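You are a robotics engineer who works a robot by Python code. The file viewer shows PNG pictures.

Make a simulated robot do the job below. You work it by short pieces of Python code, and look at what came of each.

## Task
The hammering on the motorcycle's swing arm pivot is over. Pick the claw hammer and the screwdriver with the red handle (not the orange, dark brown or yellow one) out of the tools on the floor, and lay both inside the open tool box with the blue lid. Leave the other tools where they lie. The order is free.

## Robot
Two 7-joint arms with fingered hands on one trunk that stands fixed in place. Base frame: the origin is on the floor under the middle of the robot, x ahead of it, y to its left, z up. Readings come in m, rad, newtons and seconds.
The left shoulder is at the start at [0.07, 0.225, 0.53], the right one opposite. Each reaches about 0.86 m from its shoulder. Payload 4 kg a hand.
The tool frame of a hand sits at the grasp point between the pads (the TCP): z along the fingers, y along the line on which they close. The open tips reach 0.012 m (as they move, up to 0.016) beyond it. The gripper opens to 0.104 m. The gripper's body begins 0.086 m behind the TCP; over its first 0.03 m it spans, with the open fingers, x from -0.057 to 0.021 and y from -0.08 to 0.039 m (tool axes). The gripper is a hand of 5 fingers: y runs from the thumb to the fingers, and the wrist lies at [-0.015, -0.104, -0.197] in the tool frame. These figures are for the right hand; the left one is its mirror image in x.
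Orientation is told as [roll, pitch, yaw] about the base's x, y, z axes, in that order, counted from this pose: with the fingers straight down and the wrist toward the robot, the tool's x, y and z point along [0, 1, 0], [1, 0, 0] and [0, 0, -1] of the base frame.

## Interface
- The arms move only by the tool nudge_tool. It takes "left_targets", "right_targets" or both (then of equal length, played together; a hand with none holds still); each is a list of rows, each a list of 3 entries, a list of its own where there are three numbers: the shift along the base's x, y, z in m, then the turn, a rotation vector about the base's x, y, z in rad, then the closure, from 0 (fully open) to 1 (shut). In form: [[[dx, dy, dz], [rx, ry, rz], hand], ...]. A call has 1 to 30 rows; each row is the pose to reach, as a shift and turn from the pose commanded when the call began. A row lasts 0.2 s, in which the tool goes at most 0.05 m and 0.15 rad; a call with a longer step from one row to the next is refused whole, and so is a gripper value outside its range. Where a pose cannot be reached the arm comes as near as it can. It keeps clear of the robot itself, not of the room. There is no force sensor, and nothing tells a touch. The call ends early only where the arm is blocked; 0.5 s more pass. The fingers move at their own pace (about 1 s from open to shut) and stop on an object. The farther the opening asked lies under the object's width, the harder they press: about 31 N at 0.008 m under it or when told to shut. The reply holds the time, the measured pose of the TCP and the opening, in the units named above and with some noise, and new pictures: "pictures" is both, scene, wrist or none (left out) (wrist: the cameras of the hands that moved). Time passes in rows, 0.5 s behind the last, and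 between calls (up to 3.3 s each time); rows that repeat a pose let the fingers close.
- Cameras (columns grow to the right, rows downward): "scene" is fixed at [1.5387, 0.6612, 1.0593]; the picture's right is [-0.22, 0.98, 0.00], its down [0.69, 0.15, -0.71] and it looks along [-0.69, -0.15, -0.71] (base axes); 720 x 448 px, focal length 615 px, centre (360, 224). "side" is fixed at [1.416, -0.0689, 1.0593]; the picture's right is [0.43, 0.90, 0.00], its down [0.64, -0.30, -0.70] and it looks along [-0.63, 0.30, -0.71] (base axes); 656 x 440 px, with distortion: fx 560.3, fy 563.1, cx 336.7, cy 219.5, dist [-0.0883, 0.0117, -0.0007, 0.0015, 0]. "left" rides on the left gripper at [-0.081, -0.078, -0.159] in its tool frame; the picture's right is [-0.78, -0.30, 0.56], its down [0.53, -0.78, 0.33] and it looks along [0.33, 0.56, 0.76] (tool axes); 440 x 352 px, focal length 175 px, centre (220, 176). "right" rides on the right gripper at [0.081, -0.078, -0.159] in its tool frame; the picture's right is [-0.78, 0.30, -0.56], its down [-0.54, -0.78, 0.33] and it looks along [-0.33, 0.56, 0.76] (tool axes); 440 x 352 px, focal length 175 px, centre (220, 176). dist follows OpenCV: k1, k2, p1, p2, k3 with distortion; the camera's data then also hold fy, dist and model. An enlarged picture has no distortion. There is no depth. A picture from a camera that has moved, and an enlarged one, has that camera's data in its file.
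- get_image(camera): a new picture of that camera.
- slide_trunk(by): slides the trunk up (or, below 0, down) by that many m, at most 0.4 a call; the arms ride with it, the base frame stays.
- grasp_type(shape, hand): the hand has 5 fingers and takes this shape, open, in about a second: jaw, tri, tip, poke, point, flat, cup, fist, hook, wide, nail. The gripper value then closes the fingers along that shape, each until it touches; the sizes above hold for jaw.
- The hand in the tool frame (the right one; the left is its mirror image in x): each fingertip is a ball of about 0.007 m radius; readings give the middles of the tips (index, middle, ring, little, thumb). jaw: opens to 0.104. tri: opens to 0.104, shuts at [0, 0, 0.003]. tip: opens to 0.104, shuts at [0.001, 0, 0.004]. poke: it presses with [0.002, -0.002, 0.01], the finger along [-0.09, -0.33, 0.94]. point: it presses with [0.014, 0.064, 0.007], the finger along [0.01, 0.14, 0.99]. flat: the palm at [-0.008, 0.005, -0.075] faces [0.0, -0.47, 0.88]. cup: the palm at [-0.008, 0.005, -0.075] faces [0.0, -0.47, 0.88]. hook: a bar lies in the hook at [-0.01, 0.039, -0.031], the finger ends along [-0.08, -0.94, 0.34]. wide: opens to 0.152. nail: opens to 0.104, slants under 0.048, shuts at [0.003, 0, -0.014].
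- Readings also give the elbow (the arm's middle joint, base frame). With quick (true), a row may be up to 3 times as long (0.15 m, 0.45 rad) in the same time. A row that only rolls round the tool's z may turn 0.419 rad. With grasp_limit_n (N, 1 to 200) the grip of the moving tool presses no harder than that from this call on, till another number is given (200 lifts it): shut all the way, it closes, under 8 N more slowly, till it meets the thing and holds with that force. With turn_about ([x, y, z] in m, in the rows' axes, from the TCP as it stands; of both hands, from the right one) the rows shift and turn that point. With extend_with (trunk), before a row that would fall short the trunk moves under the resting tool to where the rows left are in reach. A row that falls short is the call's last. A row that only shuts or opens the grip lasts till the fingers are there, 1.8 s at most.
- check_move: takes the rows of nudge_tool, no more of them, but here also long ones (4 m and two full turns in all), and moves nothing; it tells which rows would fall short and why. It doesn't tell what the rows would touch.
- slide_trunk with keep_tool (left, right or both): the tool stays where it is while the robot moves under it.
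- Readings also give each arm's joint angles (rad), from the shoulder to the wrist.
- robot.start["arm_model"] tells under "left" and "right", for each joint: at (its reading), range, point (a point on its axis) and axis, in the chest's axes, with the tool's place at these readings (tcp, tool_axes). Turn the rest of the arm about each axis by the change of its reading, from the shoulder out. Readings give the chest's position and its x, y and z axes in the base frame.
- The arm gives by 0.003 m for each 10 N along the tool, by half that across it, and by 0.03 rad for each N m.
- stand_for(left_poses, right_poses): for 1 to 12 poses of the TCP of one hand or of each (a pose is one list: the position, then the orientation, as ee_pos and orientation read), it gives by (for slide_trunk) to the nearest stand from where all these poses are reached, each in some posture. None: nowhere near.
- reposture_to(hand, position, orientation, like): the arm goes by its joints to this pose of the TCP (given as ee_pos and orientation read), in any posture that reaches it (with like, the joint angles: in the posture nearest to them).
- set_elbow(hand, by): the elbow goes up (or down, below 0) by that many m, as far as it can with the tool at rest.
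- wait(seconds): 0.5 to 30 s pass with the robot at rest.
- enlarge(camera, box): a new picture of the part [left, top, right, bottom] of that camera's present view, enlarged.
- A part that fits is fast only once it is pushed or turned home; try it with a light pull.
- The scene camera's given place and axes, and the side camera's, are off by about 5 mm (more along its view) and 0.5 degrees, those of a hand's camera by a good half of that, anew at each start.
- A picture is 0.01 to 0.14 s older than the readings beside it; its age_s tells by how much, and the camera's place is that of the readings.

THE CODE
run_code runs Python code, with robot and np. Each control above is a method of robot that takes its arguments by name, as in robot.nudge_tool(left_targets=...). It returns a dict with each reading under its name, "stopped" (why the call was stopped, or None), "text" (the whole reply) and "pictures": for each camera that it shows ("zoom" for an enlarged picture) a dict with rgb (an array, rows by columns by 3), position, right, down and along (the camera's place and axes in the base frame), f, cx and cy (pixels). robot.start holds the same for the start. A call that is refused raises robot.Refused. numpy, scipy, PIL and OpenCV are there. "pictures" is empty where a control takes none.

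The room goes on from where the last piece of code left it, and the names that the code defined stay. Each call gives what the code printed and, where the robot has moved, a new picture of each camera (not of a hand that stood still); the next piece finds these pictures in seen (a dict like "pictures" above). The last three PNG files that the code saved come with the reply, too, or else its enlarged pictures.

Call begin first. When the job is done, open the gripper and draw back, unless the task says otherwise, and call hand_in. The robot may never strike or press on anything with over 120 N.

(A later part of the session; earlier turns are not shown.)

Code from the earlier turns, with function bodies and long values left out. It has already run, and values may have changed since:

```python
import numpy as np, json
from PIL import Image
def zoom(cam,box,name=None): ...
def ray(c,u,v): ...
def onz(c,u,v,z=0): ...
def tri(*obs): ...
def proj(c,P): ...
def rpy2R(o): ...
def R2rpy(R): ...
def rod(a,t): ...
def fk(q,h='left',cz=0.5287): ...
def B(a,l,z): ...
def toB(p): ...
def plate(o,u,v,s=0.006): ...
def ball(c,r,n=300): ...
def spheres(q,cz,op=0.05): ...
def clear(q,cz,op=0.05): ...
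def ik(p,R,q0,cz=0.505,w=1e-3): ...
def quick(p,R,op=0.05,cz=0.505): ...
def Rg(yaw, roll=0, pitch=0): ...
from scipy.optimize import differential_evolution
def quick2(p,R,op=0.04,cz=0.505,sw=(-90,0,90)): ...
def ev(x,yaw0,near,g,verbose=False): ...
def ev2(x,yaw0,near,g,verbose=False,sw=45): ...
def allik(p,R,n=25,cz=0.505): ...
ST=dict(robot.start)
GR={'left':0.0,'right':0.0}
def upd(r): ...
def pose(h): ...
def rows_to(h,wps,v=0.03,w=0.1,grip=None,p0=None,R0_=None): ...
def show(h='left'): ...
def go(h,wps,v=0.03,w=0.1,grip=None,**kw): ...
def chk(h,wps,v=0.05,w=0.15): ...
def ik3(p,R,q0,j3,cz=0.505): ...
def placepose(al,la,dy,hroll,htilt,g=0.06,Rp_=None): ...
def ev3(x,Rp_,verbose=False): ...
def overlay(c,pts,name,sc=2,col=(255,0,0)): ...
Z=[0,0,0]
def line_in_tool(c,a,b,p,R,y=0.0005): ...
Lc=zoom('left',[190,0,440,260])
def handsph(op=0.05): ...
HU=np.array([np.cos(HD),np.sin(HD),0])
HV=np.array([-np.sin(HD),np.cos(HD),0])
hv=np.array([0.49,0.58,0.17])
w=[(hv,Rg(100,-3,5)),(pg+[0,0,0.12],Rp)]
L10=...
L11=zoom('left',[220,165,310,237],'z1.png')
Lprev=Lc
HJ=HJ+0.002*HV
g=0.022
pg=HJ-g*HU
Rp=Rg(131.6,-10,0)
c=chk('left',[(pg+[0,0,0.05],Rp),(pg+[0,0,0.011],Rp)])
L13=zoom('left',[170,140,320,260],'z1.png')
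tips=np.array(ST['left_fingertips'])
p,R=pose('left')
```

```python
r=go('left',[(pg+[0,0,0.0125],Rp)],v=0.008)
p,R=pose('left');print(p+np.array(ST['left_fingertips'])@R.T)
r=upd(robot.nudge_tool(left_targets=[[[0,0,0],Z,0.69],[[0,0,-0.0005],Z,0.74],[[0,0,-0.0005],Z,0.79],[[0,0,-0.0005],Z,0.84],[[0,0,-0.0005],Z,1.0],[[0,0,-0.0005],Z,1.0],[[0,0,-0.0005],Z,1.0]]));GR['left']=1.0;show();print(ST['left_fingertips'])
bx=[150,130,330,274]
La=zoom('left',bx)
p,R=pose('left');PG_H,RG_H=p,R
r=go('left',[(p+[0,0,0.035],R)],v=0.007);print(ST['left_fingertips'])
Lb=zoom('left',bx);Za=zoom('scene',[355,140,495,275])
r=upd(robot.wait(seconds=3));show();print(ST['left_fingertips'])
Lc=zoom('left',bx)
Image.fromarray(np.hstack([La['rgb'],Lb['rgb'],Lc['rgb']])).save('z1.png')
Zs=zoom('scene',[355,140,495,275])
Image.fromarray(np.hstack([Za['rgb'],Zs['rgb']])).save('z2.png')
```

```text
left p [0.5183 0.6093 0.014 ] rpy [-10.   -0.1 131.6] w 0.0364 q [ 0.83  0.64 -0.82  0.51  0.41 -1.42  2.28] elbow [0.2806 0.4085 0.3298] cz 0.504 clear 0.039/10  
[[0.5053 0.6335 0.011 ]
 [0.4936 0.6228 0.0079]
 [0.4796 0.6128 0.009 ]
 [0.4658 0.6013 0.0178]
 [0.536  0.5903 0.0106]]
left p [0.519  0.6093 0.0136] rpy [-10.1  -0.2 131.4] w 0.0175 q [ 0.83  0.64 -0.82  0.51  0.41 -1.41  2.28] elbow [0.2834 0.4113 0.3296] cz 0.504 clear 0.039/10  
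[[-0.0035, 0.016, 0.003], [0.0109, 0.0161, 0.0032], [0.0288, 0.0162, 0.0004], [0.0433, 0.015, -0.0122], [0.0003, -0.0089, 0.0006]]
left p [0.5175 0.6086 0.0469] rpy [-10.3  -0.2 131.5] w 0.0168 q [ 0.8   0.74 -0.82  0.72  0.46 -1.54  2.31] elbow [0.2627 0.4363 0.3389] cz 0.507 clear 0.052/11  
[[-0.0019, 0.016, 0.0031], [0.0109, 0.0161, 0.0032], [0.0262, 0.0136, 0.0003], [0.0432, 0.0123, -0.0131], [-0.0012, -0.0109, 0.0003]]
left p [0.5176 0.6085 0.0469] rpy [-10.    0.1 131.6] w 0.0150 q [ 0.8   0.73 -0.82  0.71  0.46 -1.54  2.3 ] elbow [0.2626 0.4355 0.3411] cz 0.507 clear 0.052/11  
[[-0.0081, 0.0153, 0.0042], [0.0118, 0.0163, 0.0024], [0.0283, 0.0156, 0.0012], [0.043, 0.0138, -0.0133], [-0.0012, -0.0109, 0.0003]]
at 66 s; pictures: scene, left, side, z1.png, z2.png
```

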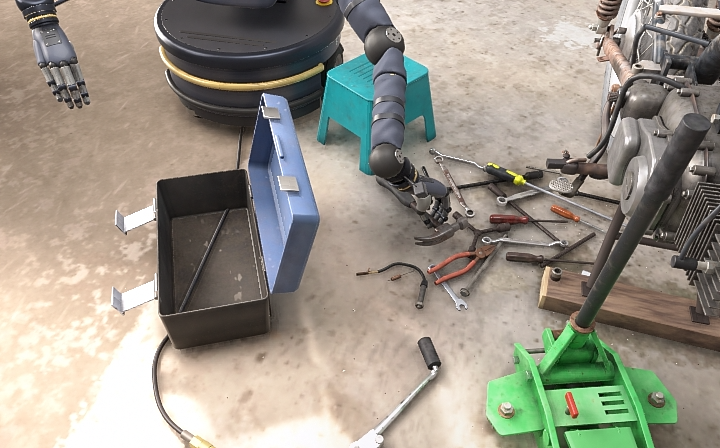

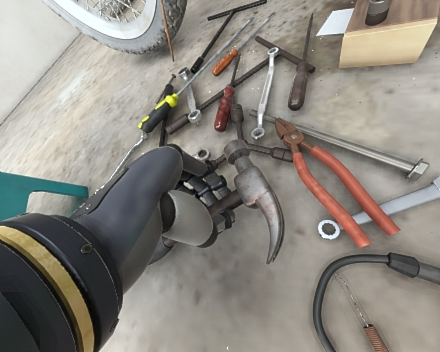

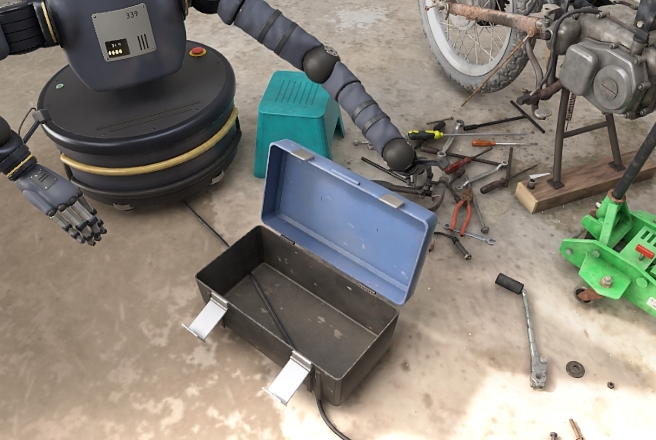

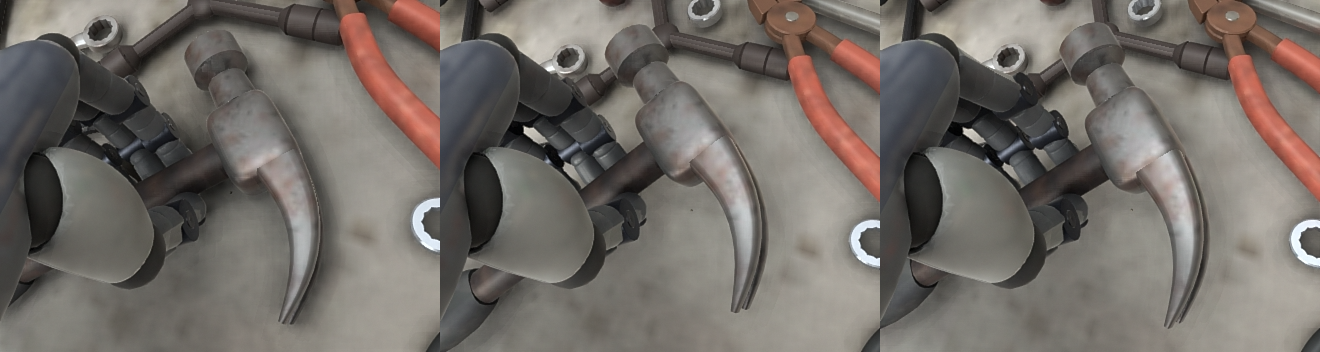

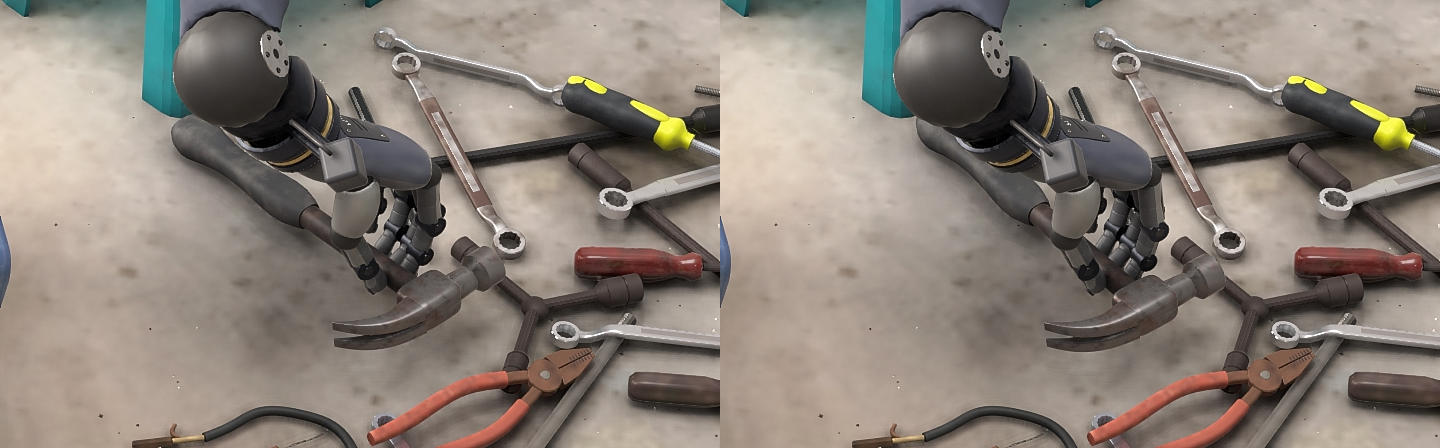

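```python
p,R=pose('left')
def on_sphere(c,u,v,ctr,rad,bias=np.zeros(3)):
    o,d=ray(c,u,v);o=o+bias;b=d@(o-ctr);cc=(o-ctr)@(o-ctr)-rad**2;s=np.sqrt(max(b*b-cc,0));return o+d*(-b+s),o+d*(-b-s)
print('rest butt',onz(Zs,213,120,0.015),'rest gripend',onz(Zs,316,232,0.013),'rest joint',onz(Zs,399,324,0.013), HJ)
bias=HJ-onz(Zs,399,324,0.013);print(bias)
rb=onz(Zs,213,120,0.015)+bias;L=np.linalg.norm(rb-PG_H);print(L)
print(on_sphere(Za,186,133,p,L,bias))
rg=onz(Zs,316,232,0.013)+bias;print(rg,on_sphere(Za,310,217,p,np.linalg.norm(rg-PG_H),bias))
Zd=zoom('side',[330,130,470,240],'z1.png')
Ld=zoom('left',[110,190,250,330],'z2.png')
```

```text
rest butt [0.3304 0.4473 0.015 ] rest gripend [0.437  0.5465 0.013 ] rest joint [0.5179 0.6192 0.013 ] [0.534 0.624 0.013]
[0.016  0.0048 0.    ]
0.23341214772593283
(array([0.3655, 0.4345, 0.0143]), array([0.6027, 0.4806, 0.2227]))
[0.453  0.5513 0.013 ] (array([0.4574, 0.5465, 0.0313]), array([0.5437, 0.5559, 0.1122]))
at 66 s; pictures: z1.png, z2.png
```

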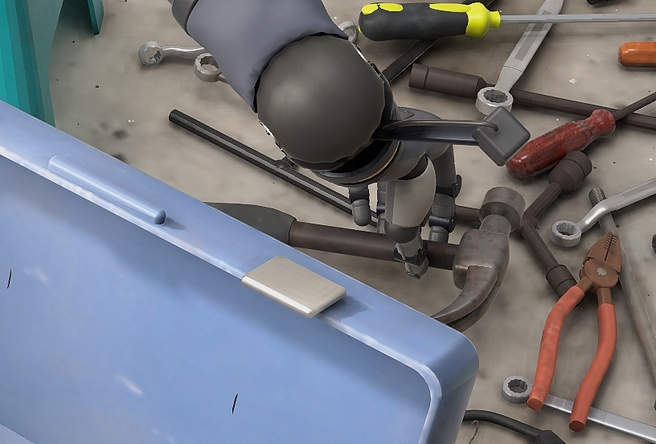

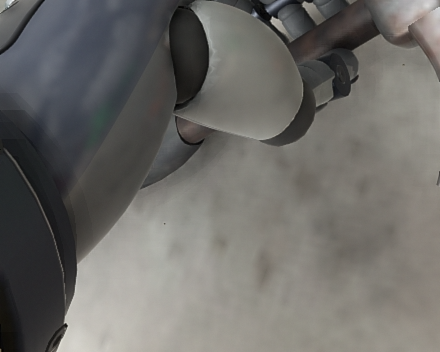

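```python
r=go('left',[(PG_H+[0,0,0.0005],RG_H)],v=0.006)
rows=[[Z,Z,x] for x in(0.85,0.8,0.75,0.7,0.65,0.62)]
r=upd(robot.nudge_tool(left_targets=rows));GR['left']=0.62;show()
p,R=pose('left')
r=go('left',[(p+[0,0,0.04]-0.015*HU,R)],v=0.012)
L13=zoom('left',[170,140,320,260],'z1.png')
Zs=zoom('scene',[355,140,495,275],'z2.png')
```

```text
left p [0.5199 0.6093 0.015 ] rpy [-10.1   0.1 131.4] w 0.0150 q [ 0.83  0.64 -0.83  0.52  0.43 -1.42  2.28] elbow [0.28   0.4094 0.331 ] cz 0.507 clear 0.042/11  
left p [0.5198 0.6093 0.0145] rpy [-10.1  -0.2 131.4] w 0.0399 q [ 0.83  0.64 -0.83  0.51  0.42 -1.41  2.28] elbow [0.2802 0.4108 0.3297] cz 0.507 clear 0.042/11  
left p [0.511  0.5989 0.053 ] rpy [-10.1  -0.2 131.4] w 0.0399 q [ 0.75  0.77 -0.79  0.84  0.46 -1.6   2.34] elbow [0.2479 0.4457 0.3338] cz 0.507 clear 0.049/11
at 72 s; pictures: scene, left, side, z1.png, z2.png
```

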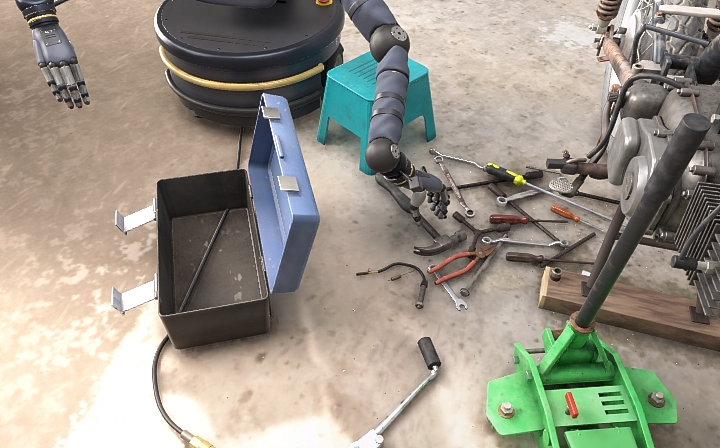

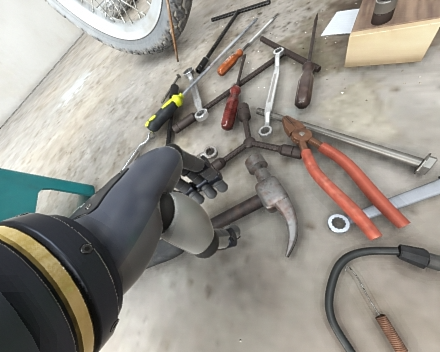

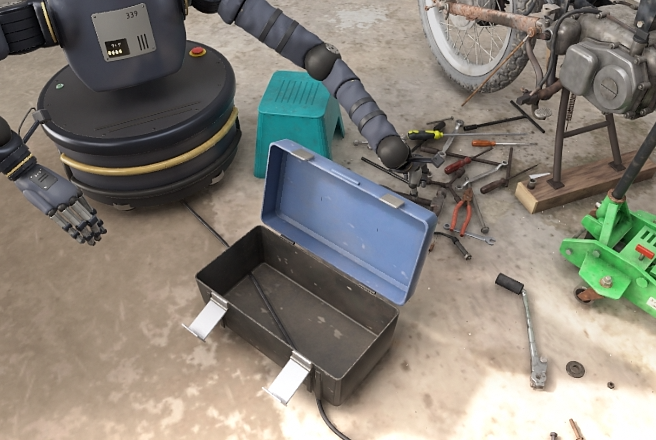

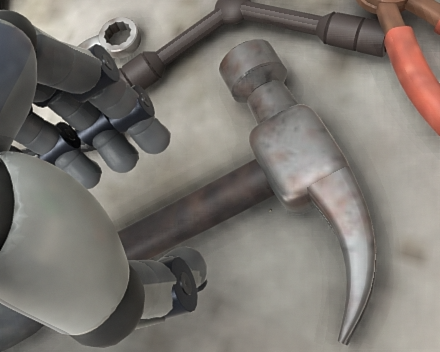

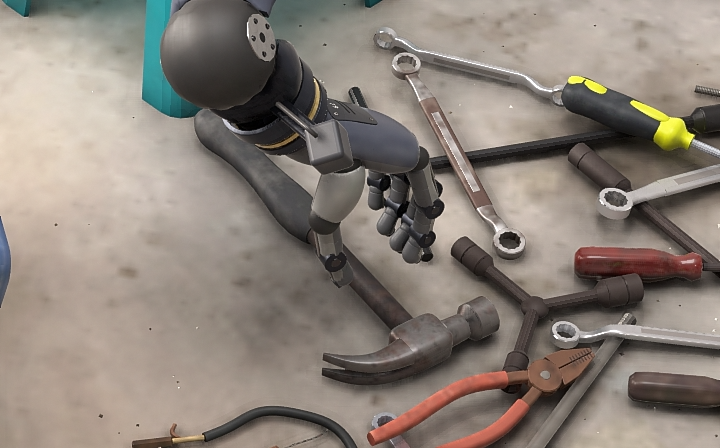

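```python
a=onz(L13,263,178,0.013);b=onz(L13,125,243,0.013);print(a,b,np.degrees(np.arctan2(*(a-b)[1::-1])))
j=onz(Zs,401,325,0.013)+bias;e=onz(Zs,316,234,0.013)+bias;print(j,e,np.degrees(np.arctan2(*(j-e)[1::-1])))
HD=np.radians(42.7);HU=np.array([np.cos(HD),np.sin(HD),0]);HV=np.array([-np.sin(HD),np.cos(HD),0]);HJ=j.copy();print((a-HJ)@HV,(b-HJ)@HV,(a-HJ)@HU)
g=0.038;pg=HJ-g*HU+0.001*HV;pg[2]=0
Rp=Rg(132.7,-7,0);print(pg,quick2(pg+[0,0,0.012],Rp,cz=0.506))
r=go('left',[(pg+[0,0,0.04],Rp)],v=0.012)
r=go('left',[(pg+[0,0,0.0115],Rp)],v=0.008)
p,R=pose('left');print(p+np.array(ST['left_fingertips'])@R.T)
dz=min(0,0.0062-(p+np.array(ST['left_fingertips'])@R.T)[:,2].min());print(dz)
r=upd(robot.nudge_tool(left_targets=[[[0,0,dz],Z,x] for x in(0.69,0.74,0.79,0.84,1,1,1)]));GR['left']=1.0;show();print(ST['left_fingertips'])
La=zoom('left',bx)
p,R=pose('left');PG_H,RG_H=p,R
r=go('left',[(p+[0,0,0.04],R)],v=0.007);print(ST['left_fingertips'])
Lb=zoom('left',bx);Za=zoom('scene',[355,140,495,275])
r=upd(robot.wait(seconds=3));show();print(ST['left_fingertips'])
Lc=zoom('left',bx)
Image.fromarray(np.hstack([La['rgb'],Lb['rgb'],Lc['rgb']])).save('z1.png')
Zs=zoom('scene',[355,140,495,275])
Image.fromarray(np.hstack([Za['rgb'],Zs['rgb']])).save('z2.png')
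Zd=zoom('side',[330,130,470,240],'z3.png')
```

```text
[0.5363 0.6284 0.013 ] [0.4838 0.5834 0.013 ] 40.5184165325128
[0.5346 0.6255 0.013 ] [0.4552 0.5517 0.013 ] 42.88476503069557
0.0009615663074272156 0.0035934445157497974 0.003161042950309353
[0.506  0.6005 0.    ] (np.float64(0.6266534656813739), np.float64(0.15212587282464457), array([0.0237, 0.0599, 0.1175]))
left p [0.5043 0.6012 0.0411] rpy [ -7.2  -0.1 132.7] w 0.0399 q [ 0.78  0.73 -0.79  0.73  0.47 -1.58  2.29] elbow [0.2565 0.4355 0.3331] cz 0.507 clear 0.047/11  
left p [0.507  0.6019 0.0117] rpy [ -6.6  -0.4 132.9] w 0.0405 q [ 0.82  0.64 -0.8   0.52  0.44 -1.47  2.26] elbow [0.2792 0.4135 0.33  ] cz 0.507 clear 0.040/11  
[[0.4933 0.6259 0.0085]
 [0.4817 0.6145 0.0076]
 [0.4683 0.6031 0.0092]
 [0.4547 0.593  0.0197]
 [0.5257 0.5826 0.0101]]
-0.0014020405769309989
left p [0.5053 0.6036 0.0117] rpy [ -6.6  -0.6 132.6] w 0.0171 q [ 0.82  0.64 -0.8   0.52  0.43 -1.47  2.25] elbow [0.2785 0.409  0.3285] cz 0.507 clear 0.039/11  
[[-0.0108, 0.0162, 0.0041], [0.0105, 0.0164, 0.0017], [0.028, 0.0146, -0.0005], [0.0415, 0.0149, -0.0116], [-0.0037, -0.009, 0.0006]]
left p [0.5063 0.6007 0.0486] rpy [ -6.8  -0.1 132.6] w 0.0151 q [ 0.8   0.75 -0.82  0.75  0.5  -1.6   2.29] elbow [0.2602 0.4402 0.3394] cz 0.505 clear 0.053/11  
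[[-0.011, 0.0116, 0.0026], [0.0107, 0.0154, 0.0028], [0.027, 0.018, 0.0001], [0.0407, 0.0153, -0.0135], [0.0011, -0.0107, 0.0016]]
left p [0.5063 0.6003 0.0489] rpy [ -6.5   0.1 132.6] w 0.0124 q [ 0.8   0.75 -0.82  0.75  0.5  -1.61  2.29] elbow [0.2591 0.438  0.3393] cz 0.505 clear 0.054/11  
[[-0.0049, 0.0161, 0.0043], [0.0108, 0.0141, 0.0038], [0.0271, 0.0109, 0.0], [0.0423, 0.0144, -0.0137], [-0.0044, -0.0076, 0.0013]]
at 81 s; pictures: scene, left, side, z1.png, z2.png, z3.png
```

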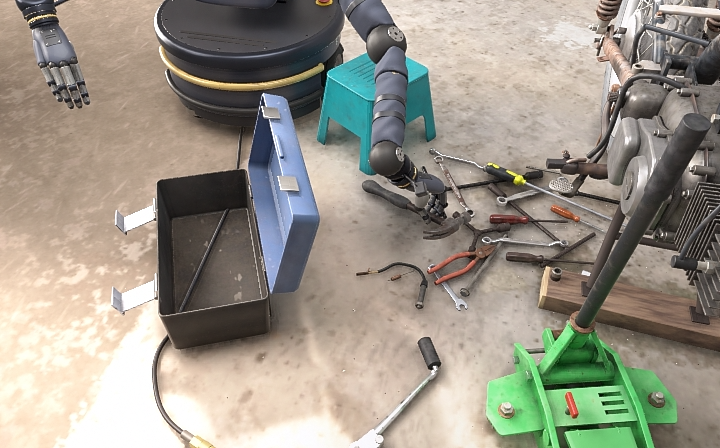

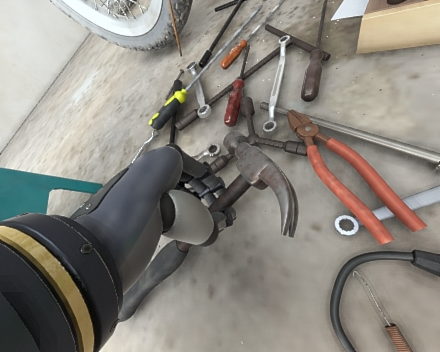

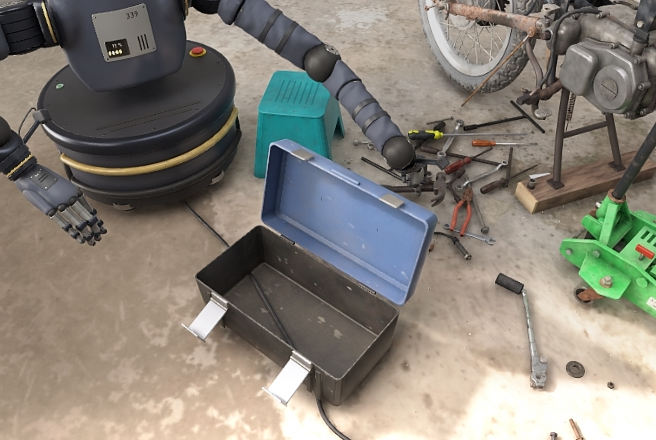

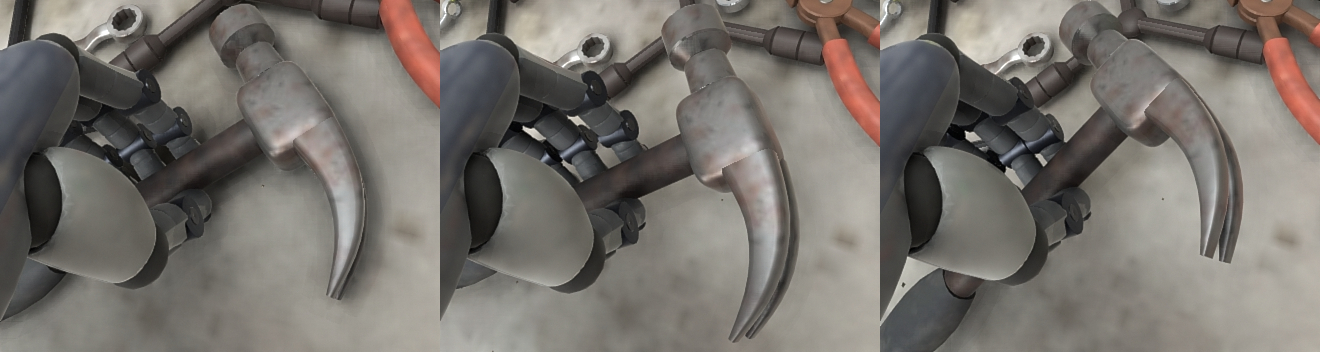

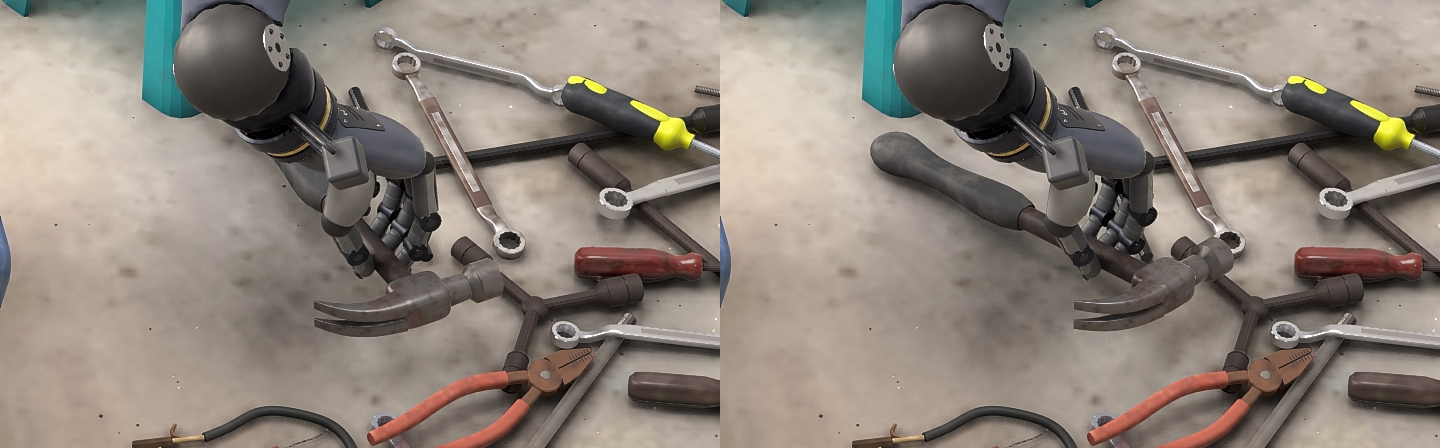

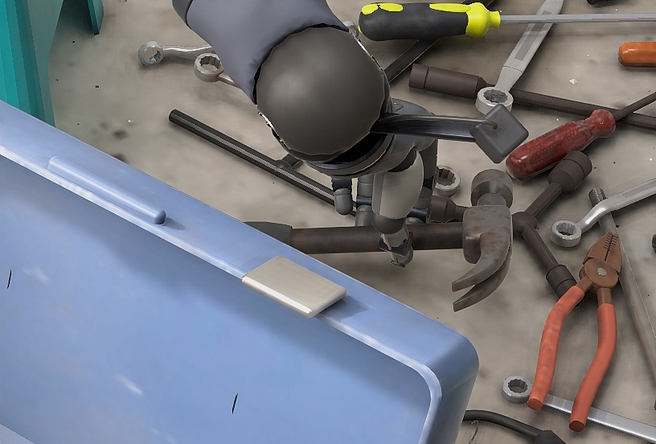

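```python
def series(n=6,name='z1.png',box=(110,120,330,330)):
    ims=[]
    for i in range(n):
        r=upd(robot.wait(seconds=0.5));t=np.array(ST['left_fingertips'])*1000
        print(ST['time_s'],ST['left_grip_width'],t[[0,1,2,4]].round(0).tolist())
        ims.append(zoom('left',list(box))['rgb'])
    while len(ims)%3: ims.append(ims[-1]*0)
    Image.fromarray(np.vstack([np.hstack(ims[i:i+3]) for i in range(0,len(ims),3)])).save(name)
series()
```

```text
81.3 0.0117 [[-5.0, 15.0, 4.0], [11.0, 14.0, 4.0], [27.0, 12.0, 0.0], [-3.0, -9.0, 2.0]]
81.8 0.0118 [[-5.0, 15.0, 4.0], [11.0, 14.0, 4.0], [28.0, 12.0, -1.0], [-2.0, -10.0, 1.0]]
82.3 0.0122 [[-5.0, 15.0, 4.0], [11.0, 14.0, 4.0], [28.0, 12.0, -1.0], [-2.0, -10.0, 1.0]]
82.8 0.0122 [[-5.0, 15.0, 4.0], [11.0, 14.0, 4.0], [28.0, 12.0, -1.0], [-2.0, -10.0, 1.0]]
83.3 0.0122 [[-5.0, 15.0, 4.0], [11.0, 14.0, 4.0], [28.0, 12.0, -1.0], [-2.0, -10.0, 1.0]]
83.8 0.0116 [[-6.0, 13.0, 5.0], [11.0, 14.0, 4.0], [27.0, 15.0, 1.0], [1.0, -10.0, 1.0]]
at 84 s; pictures: scene, side, z1.png
```

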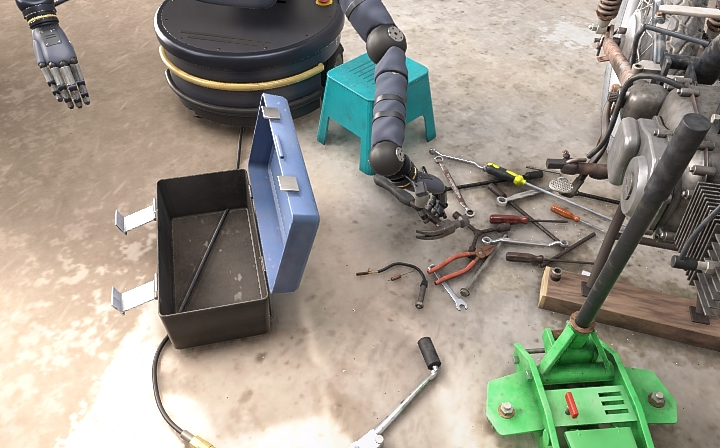

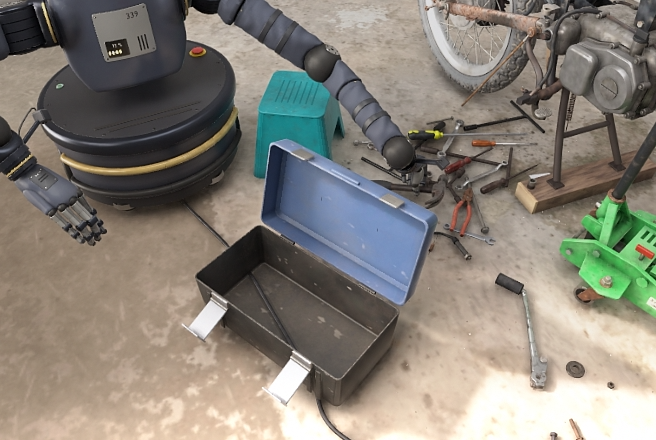

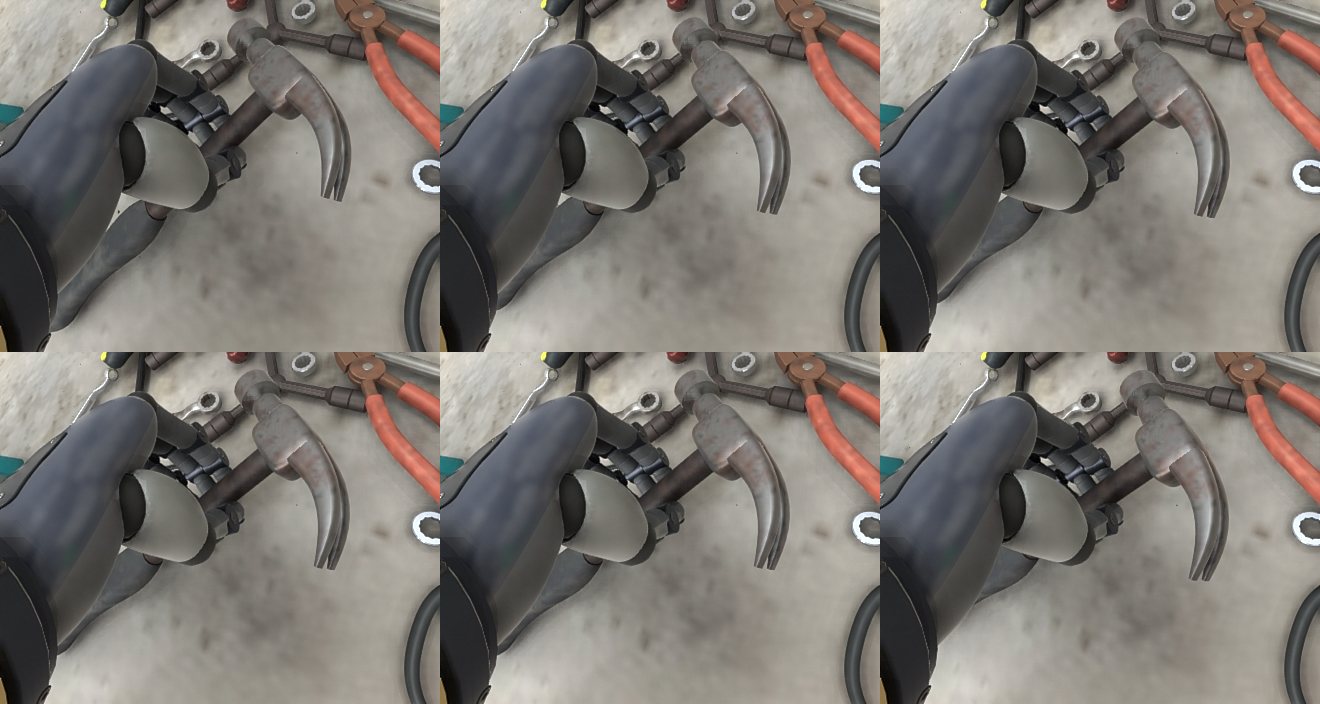

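```python
Zs=zoom('scene',[355,140,495,275],'z1.png')
Ld=zoom('left',[110,120,330,330],'z2.png')
Zd=zoom('side',[330,130,470,240],'z3.png')
```

```text
at 84 s; pictures: z1.png, z2.png, z3.png
```

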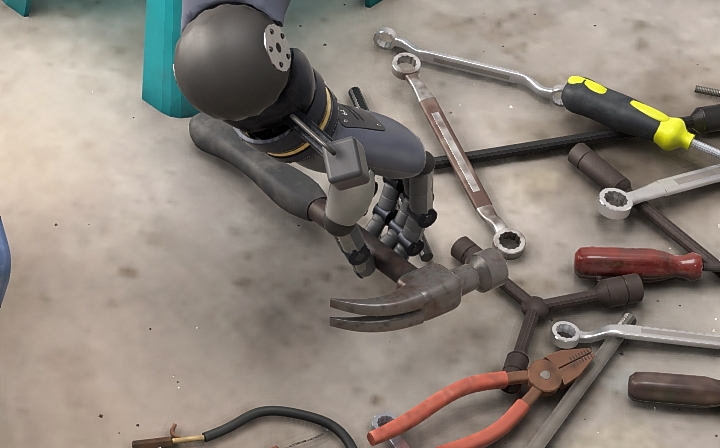

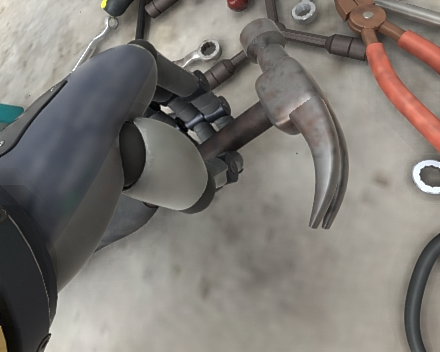

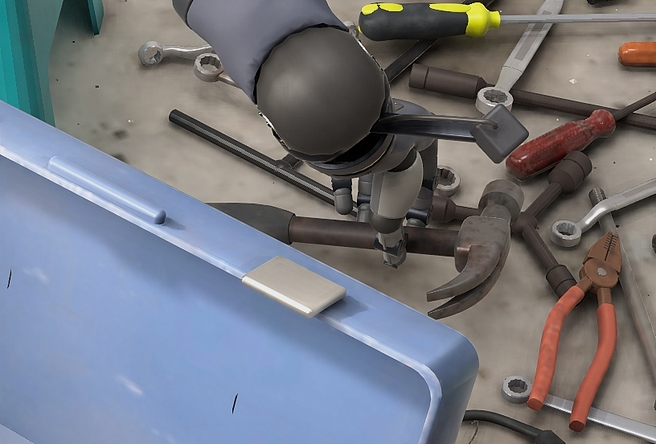

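```python
r=go('left',[(PG_H+[0,0,0.002],RG_H)],v=0.005)
rows=[[Z,Z,x] for x in(0.87,0.83,0.79,0.75,0.7,0.65,0.62)]
r=upd(robot.nudge_tool(left_targets=rows));GR['left']=0.62;show()
p,R=pose('left')
r=go('left',[(p+[0,0,0.04]-0.01*HU,R)],v=0.012)
L13=zoom('left',[170,140,320,260],'z1.png')
Zs=zoom('scene',[355,140,495,275],'z2.png')
```

```text
left p [0.5047 0.6036 0.0148] rpy [ -7.1  -0.7 132.5] w 0.0053 q [ 0.81  0.66 -0.83  0.56  0.46 -1.48  2.27] elbow [0.2753 0.4163 0.3302] cz 0.505 clear 0.039/11  
left p [0.5057 0.6047 0.0168] rpy [ -7.2  -0.7 132.5] w 0.0371 q [ 0.82  0.66 -0.83  0.55  0.46 -1.48  2.27] elbow [0.2768 0.4123 0.3311] cz 0.505 clear 0.041/11  
left p [0.4973 0.5987 0.0556] rpy [ -7.2  -0.7 132.6] w 0.0371 q [ 0.75  0.79 -0.79  0.86  0.49 -1.66  2.32] elbow [0.2477 0.4475 0.3384] cz 0.505 clear 0.052/11
at 91 s; pictures: scene, left, side, z1.png, z2.png
```

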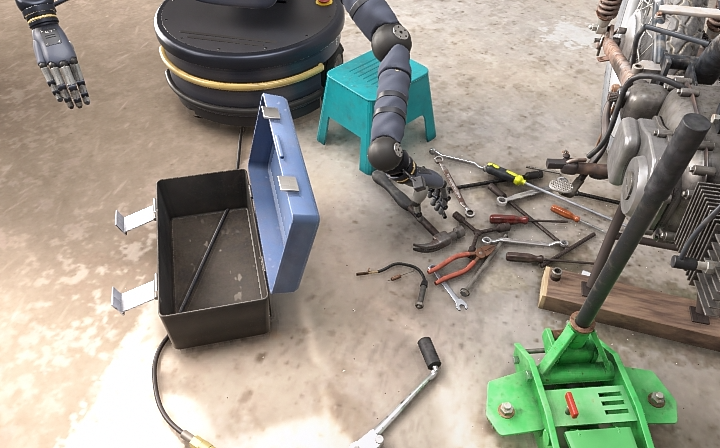

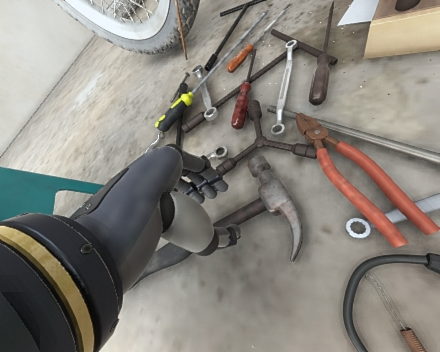

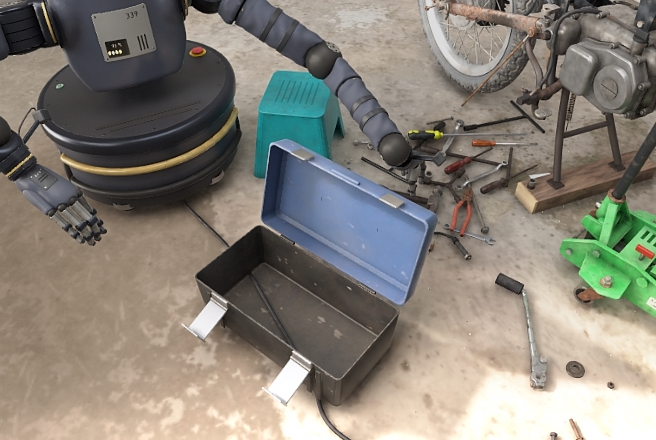

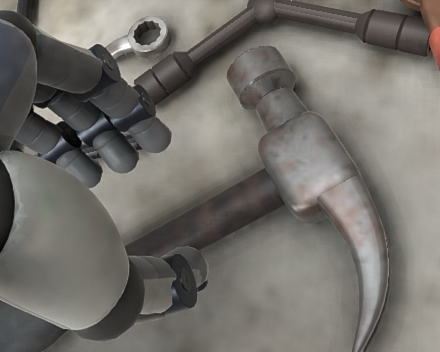

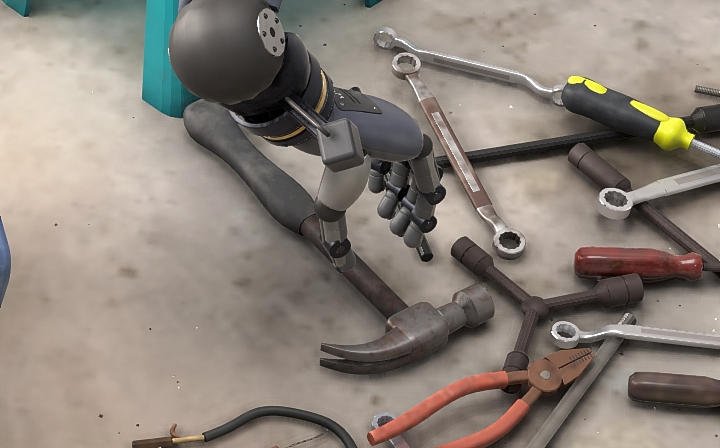

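```python
a=onz(L13,273,187,0.013);b=onz(L13,145,250,0.013);print(a,b,np.degrees(np.arctan2(*(a-b)[1::-1])))
j=onz(Zs,398,312,0.013)+bias;e=onz(Zs,310,226,0.013)+bias;print(j,e,np.degrees(np.arctan2(*(j-e)[1::-1])))
HD=np.radians(44.3);HU=np.array([np.cos(HD),np.sin(HD),0]);HV=np.array([-np.sin(HD),np.cos(HD),0]);HJ=j.copy();print((a-HJ)@HV,(b-HJ)@HV,(a-HJ)@HU)
g=0.048;pg=HJ-g*HU+0.0005*HV;pg[2]=0
Rp=Rg(134.3,-4,0);print(pg,quick2(pg+[0,0,0.012],Rp,cz=0.506))
r=go('left',[(pg+[0,0,0.04],Rp)],v=0.012)
r=go('left',[(pg+[0,0,0.0115],Rp)],v=0.008)
p,R=pose('left');print(p+np.array(ST['left_fingertips'])@R.T)
dz=min(0,0.0066-(p+np.array(ST['left_fingertips'])@R.T)[:,2].min());print(dz)
r=upd(robot.nudge_tool(left_targets=[[[0,0,dz],Z,x] for x in(0.69,0.74,0.79,0.84,1,1,1)],grasp_limit_n=16));GR['left']=1.0;show();print(ST['left_fingertips'])
p,R=pose('left');PG_H,RG_H=p,R
La=zoom('left',(110,120,330,330),'z3.png')
r=go('left',[(p+[0,0,0.04],R)],v=0.007);print(ST['left_fingertips'])
Za=zoom('scene',[355,140,495,275])
series()
Zs=zoom('scene',[355,140,495,275])
Image.fromarray(np.hstack([Za['rgb'],Zs['rgb']])).save('z2.png')
```

```text
[0.5258 0.6229 0.013 ] [0.4779 0.5798 0.013 ] 42.01883485678493
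[0.5223 0.6217 0.013 ] [0.4476 0.5459 0.013 ] 45.411111042380284
-0.0016056571994054526 0.0009612646347643474 0.003369935829871938
[0.4876 0.5886 0.    ] (np.float64(0.6179329878762203), np.float64(0.1520570834302063), array([0.008 , 0.0586, 0.1198]))
left p [0.4872 0.5867 0.0387] rpy [ -3.9   0.1 134.4] w 0.0371 q [ 0.74  0.76 -0.77  0.8   0.52 -1.66  2.31] elbow [0.2493 0.4401 0.3302] cz 0.505 clear 0.044/11  
left p [0.4878 0.5905 0.0133] rpy [ -3.9   0.1 134.4] w 0.0371 q [ 0.76  0.7  -0.78  0.66  0.49 -1.57  2.28] elbow [0.2623 0.4272 0.3239] cz 0.505 clear 0.032/11  
[[0.4737 0.6138 0.0093]
 [0.4607 0.6024 0.0084]
 [0.4481 0.5909 0.011 ]
 [0.4377 0.5815 0.0217]
 [0.5072 0.5715 0.0096]]
-0.001814170025030211
left p [0.4878 0.5904 0.0116] rpy [ -3.8  -0.1 134.4] w 0.0175 q [ 0.76  0.69 -0.78  0.65  0.49 -1.57  2.28] elbow [0.2624 0.4273 0.3242] cz 0.505 clear 0.031/11  
[[-0.0072, 0.0153, 0.0039], [0.0106, 0.0163, 0.0033], [0.028, 0.0159, 0.0001], [0.0419, 0.0149, -0.0125], [-0.001, -0.011, 0.0011]]
left p [0.4887 0.5877 0.0491] rpy [ -3.8   0.1 134.4] w 0.0169 q [ 0.75  0.78 -0.79  0.84  0.55 -1.69  2.31] elbow [0.2477 0.4474 0.338 ] cz 0.505 clear 0.051/11  
[[-0.0072, 0.0153, 0.0039], [0.0106, 0.0163, 0.0033], [0.0273, 0.0173, -0.0003], [0.0422, 0.0137, -0.0124], [-0.0008, -0.0114, 0.0021]]
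98.5 0.0169 [[-7.0, 15.0, 4.0], [11.0, 16.0, 3.0], [27.0, 17.0, -0.0], [-1.0, -11.0, 2.0]]
99.0 0.017 [[-7.0, 14.0, 3.0], [11.0, 16.0, 3.0], [27.0, 17.0, -0.0], [-1.0, -11.0, 2.0]]
99.5 0.017 [[-7.0, 14.0, 3.0], [11.0, 16.0, 3.0], [27.0, 17.0, -0.0], [-1.0, -11.0, 2.0]]
100.0 0.017 [[-7.0, 14.0, 3.0], [11.0, 16.0, 3.0], [27.0, 17.0, -0.0], [-1.0, -11.0, 2.0]]
100.6 0.017 [[-7.0, 14.0, 3.0], [11.0, 16.0, 3.0], [27.0, 17.0, -0.0], [-1.0, -11.0, 2.0]]
101.1 0.017 [[-7.0, 14.0, 3.0], [11.0, 16.0, 3.0], [27.0, 17.0, -0.0], [-1.0, -11.0, 2.0]]
at 101 s; pictures: scene, left, side, z3.png, z1.png, z2.png
```

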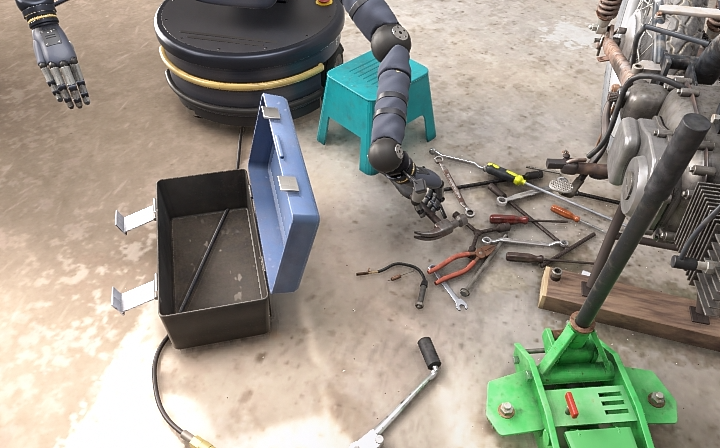

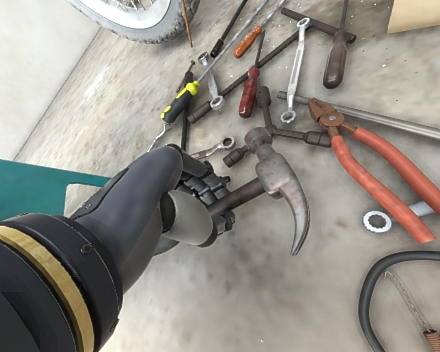

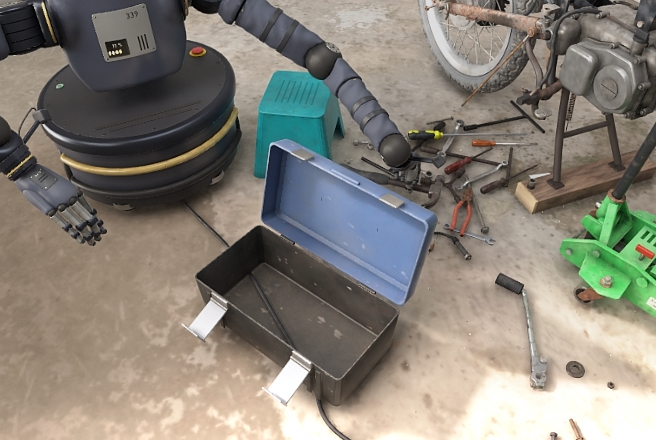

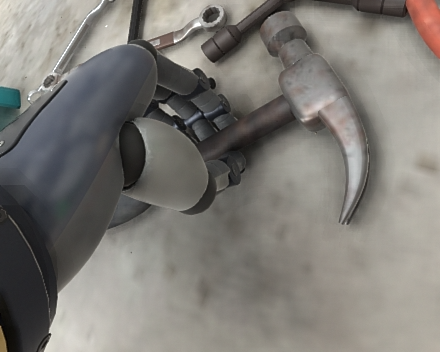

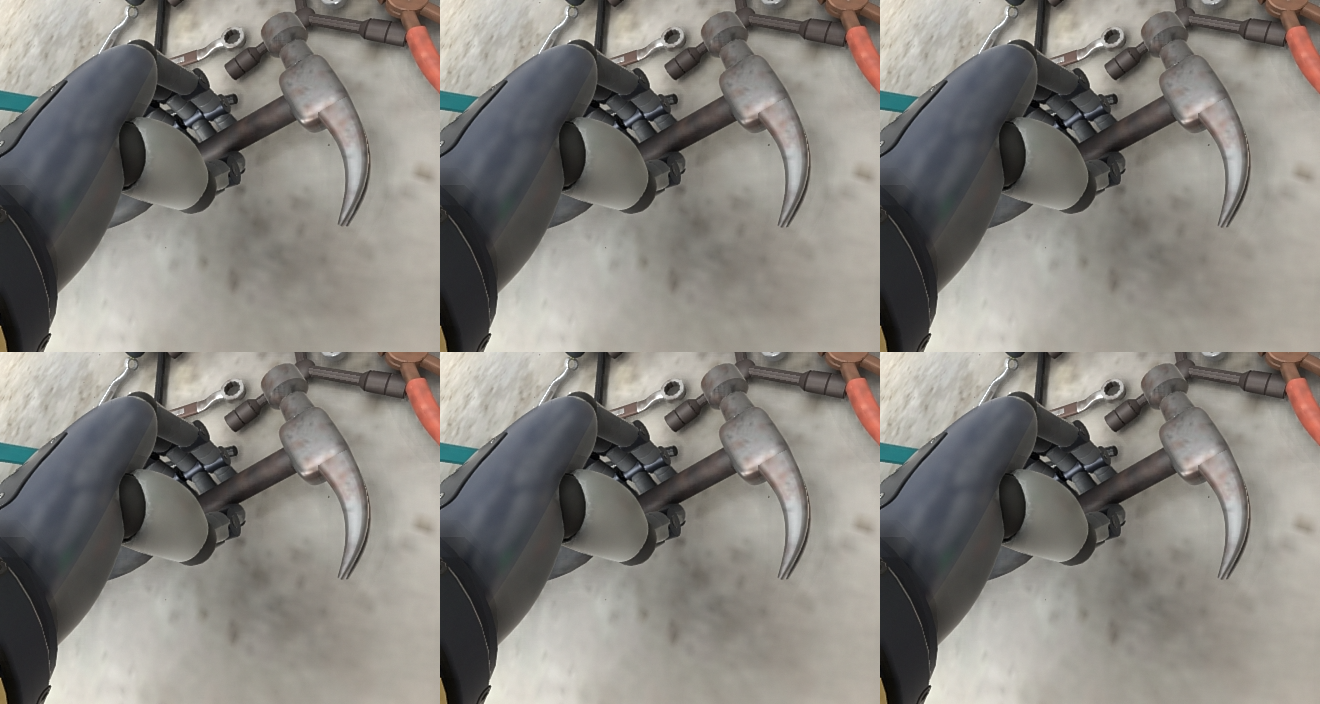

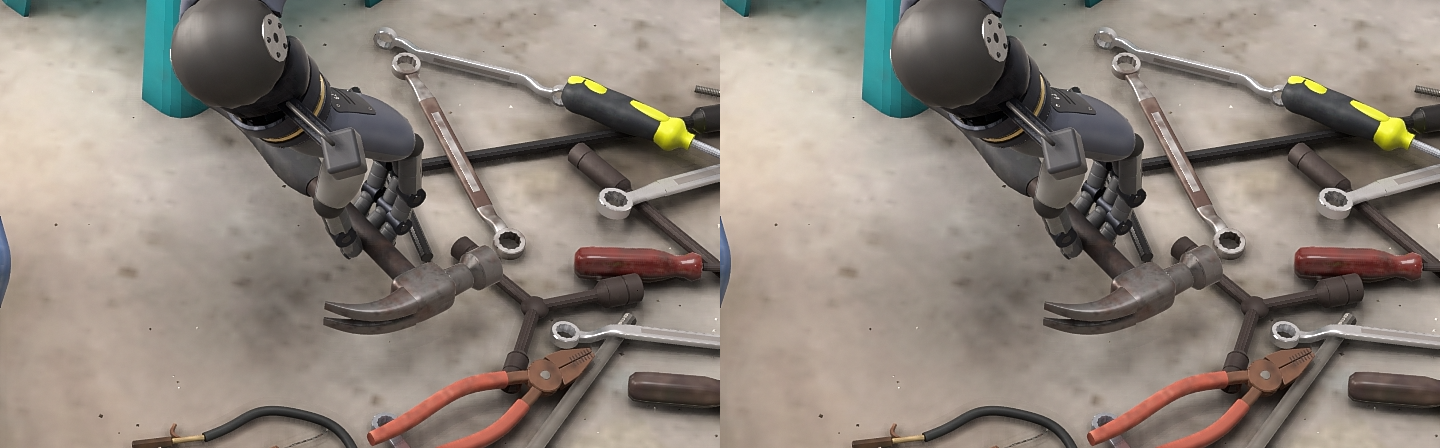

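```python
def ev3(x,Rp_,verbose=False):
    p,R,hb=placepose(*x,g=g,Rp_=Rp_)
    fit=min((0.192-np.abs(hb[:,0])).min(),(0.094-np.abs(hb[:,1])).min())
    d,ch,cs=quick2(p,R,op=0.03,sw=(-90,-120))
    s=min(ch,cs.mean(),fit+0.02)-5*max(0,d-0.635)-0.0004*abs(x[3])-0.001*abs(x[4])
    if verbose: print(x,'z %.3f d %.3f ch %.3f fit %.3f'%(p[2],d,ch,fit),cs,np.degrees(R2rpy(R)))
    return -s
for hr in(20,25,30):
    r=differential_evolution(ev3,[(-0.15,0.1),(-0.07,0.07),(-25,25),(-hr,hr),(-6,6)],args=(RG_H,),maxiter=70,popsize=10,seed=1,polish=False);ev3(r.x,RG_H,True)
    p,R,hb=placepose(*r.x,g=g,Rp_=RG_H);print(hb)
    for j3 in(-1,-0.5,0,0.5,1):
        q,e=ik3(p,R,np.array([1,-.3,j3,.4,1.5-j3,-1.0,-0.7]),j3);print('  ',j3,q.round(2),'%.4f'%e,clear(q,.505,0.03),fk(q,'left',.505)[2][3])
```

```text
[ -0.1071  -0.0177  17.3268 -19.9976   5.9684] z 0.049 d 0.609 ch 0.020 fit -0.000 [0.0069 0.0325] [  2.6038  19.7579 -44.1972]
[[-0.1728 -0.0943  0.02  ]
 [-0.1462 -0.086   0.0229]
 [-0.1907 -0.0438  0.0394]
 [-0.1922 -0.0098  0.0523]
 [-0.1715  0.0272  0.0662]
 [ 0.0963  0.03    0.0648]
 [ 0.0863  0.0584  0.0757]]
   -1 [ 0.97  0.14 -1.    0.77  0.88 -1.13 -0.3 ] 0.0000 (np.float64(-0.03061928908975907), 13) [0.3477 0.2525 0.327 ]
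   -0.5 [ 0.84 -0.   -0.5   0.77  0.46 -1.25 -0.47] 0.0000 (np.float64(-0.015440071769870362), 13) [0.3275 0.2141 0.2973]
   0 [ 0.79 -0.19 -0.    0.77  0.02 -1.3  -0.68] 0.0000 (np.float64(0.009900832445934954), 13) [0.3147 0.162  0.2911]
   0.5 [ 0.84 -0.37  0.5   0.77 -0.41 -1.26 -0.88] 0.0000 (np.float64(0.019719877848745543), 29) [0.3133 0.1135 0.3101]
   1 [ 0.88 -0.39  0.62  0.73 -0.49 -1.24 -0.91] 0.0030 (np.float64(0.019497520533283758), 29) [0.3191 0.1094 0.3201]
[ -0.1028  -0.0124  19.5724 -24.7513   5.8988] z 0.053 d 0.620 ch 0.024 fit 0.004 [0.013  0.0349] [  2.7559  24.4845 -41.4025]
[[-0.1656 -0.0897  0.02  ]
 [-0.1394 -0.0803  0.0229]
 [-0.1852 -0.0417  0.0437]
 [-0.1879 -0.0089  0.0593]
 [-0.1686  0.0278  0.0755]
 [ 0.0986  0.0438  0.0676]
 [ 0.0876  0.0707  0.0809]]
   -1 [ 1.02  0.08 -1.    0.64  0.86 -1.18 -0.29] 0.0000 (np.float64(-0.025143904841011144), 12) [0.357  0.233  0.3403]
   -0.5 [ 0.91 -0.04 -0.5   0.64  0.42 -1.28 -0.43] 0.0000 (np.float64(-0.005902787209716029), 12) [0.341  0.202  0.3163]
   0 [ 0.87 -0.19 -0.    0.64 -0.04 -1.32 -0.6 ] 0.0000 (np.float64(0.015148251139516594), 13) [0.3306 0.1607 0.3112]
   0.5 [ 0.91 -0.35  0.5   0.64 -0.48 -1.27 -0.77] 0.0000 (np.float64(0.023935946809022998), 29) [0.3287 0.1218 0.3259]
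   1 [ 0.99 -0.39  0.8   0.58 -0.72 -1.21 -0.83] 0.0034 (np.float64(0.023243881999129284), 29) [0.3373 0.1119 0.3456]
[ -0.1008  -0.0066  15.1967 -29.9083   4.9607] z 0.056 d 0.635 ch 0.027 fit 0.007 [0.0198 0.0334] [  1.996   29.6593 -45.6362]
[[-0.1701 -0.0766  0.02  ]
 [-0.1432 -0.0693  0.0224]
 [-0.1854 -0.0296  0.0483]
 [-0.1852  0.0019  0.0666]
 [-0.1628  0.0359  0.0847]
 [ 0.1044  0.0348  0.066 ]
 [ 0.0958  0.0612  0.0819]]
   -1 [ 1.09 -0.02 -1.    0.42  0.89 -1.21 -0.45] 0.0000 (np.float64(-0.004907142093964638), 12) [0.3677 0.2006 0.3622]
   -0.5 [ 1.02 -0.1  -0.5   0.42  0.42 -1.28 -0.54] 0.0000 (np.float64(0.004010067692730844), 12) [0.3589 0.1833 0.3487]
   0 [ 0.99 -0.19 -0.    0.42 -0.05 -1.3  -0.65] 0.0000 (np.float64(0.017714279480935867), 12) [0.353  0.1607 0.3455]
   0.5 [ 1.02 -0.29  0.5   0.42 -0.52 -1.27 -0.75] 0.0000 (np.float64(0.026582151748470326), 28) [0.3514 0.1389 0.3532]
   1 [ 1.09 -0.36  1.    0.42 -0.97 -1.2  -0.83] 0.0000 (np.float64(0.026582151464612257), 28) [0.3544 0.1234 0.3691]
at 101 s; pictures: none, as the robot has not moved
```

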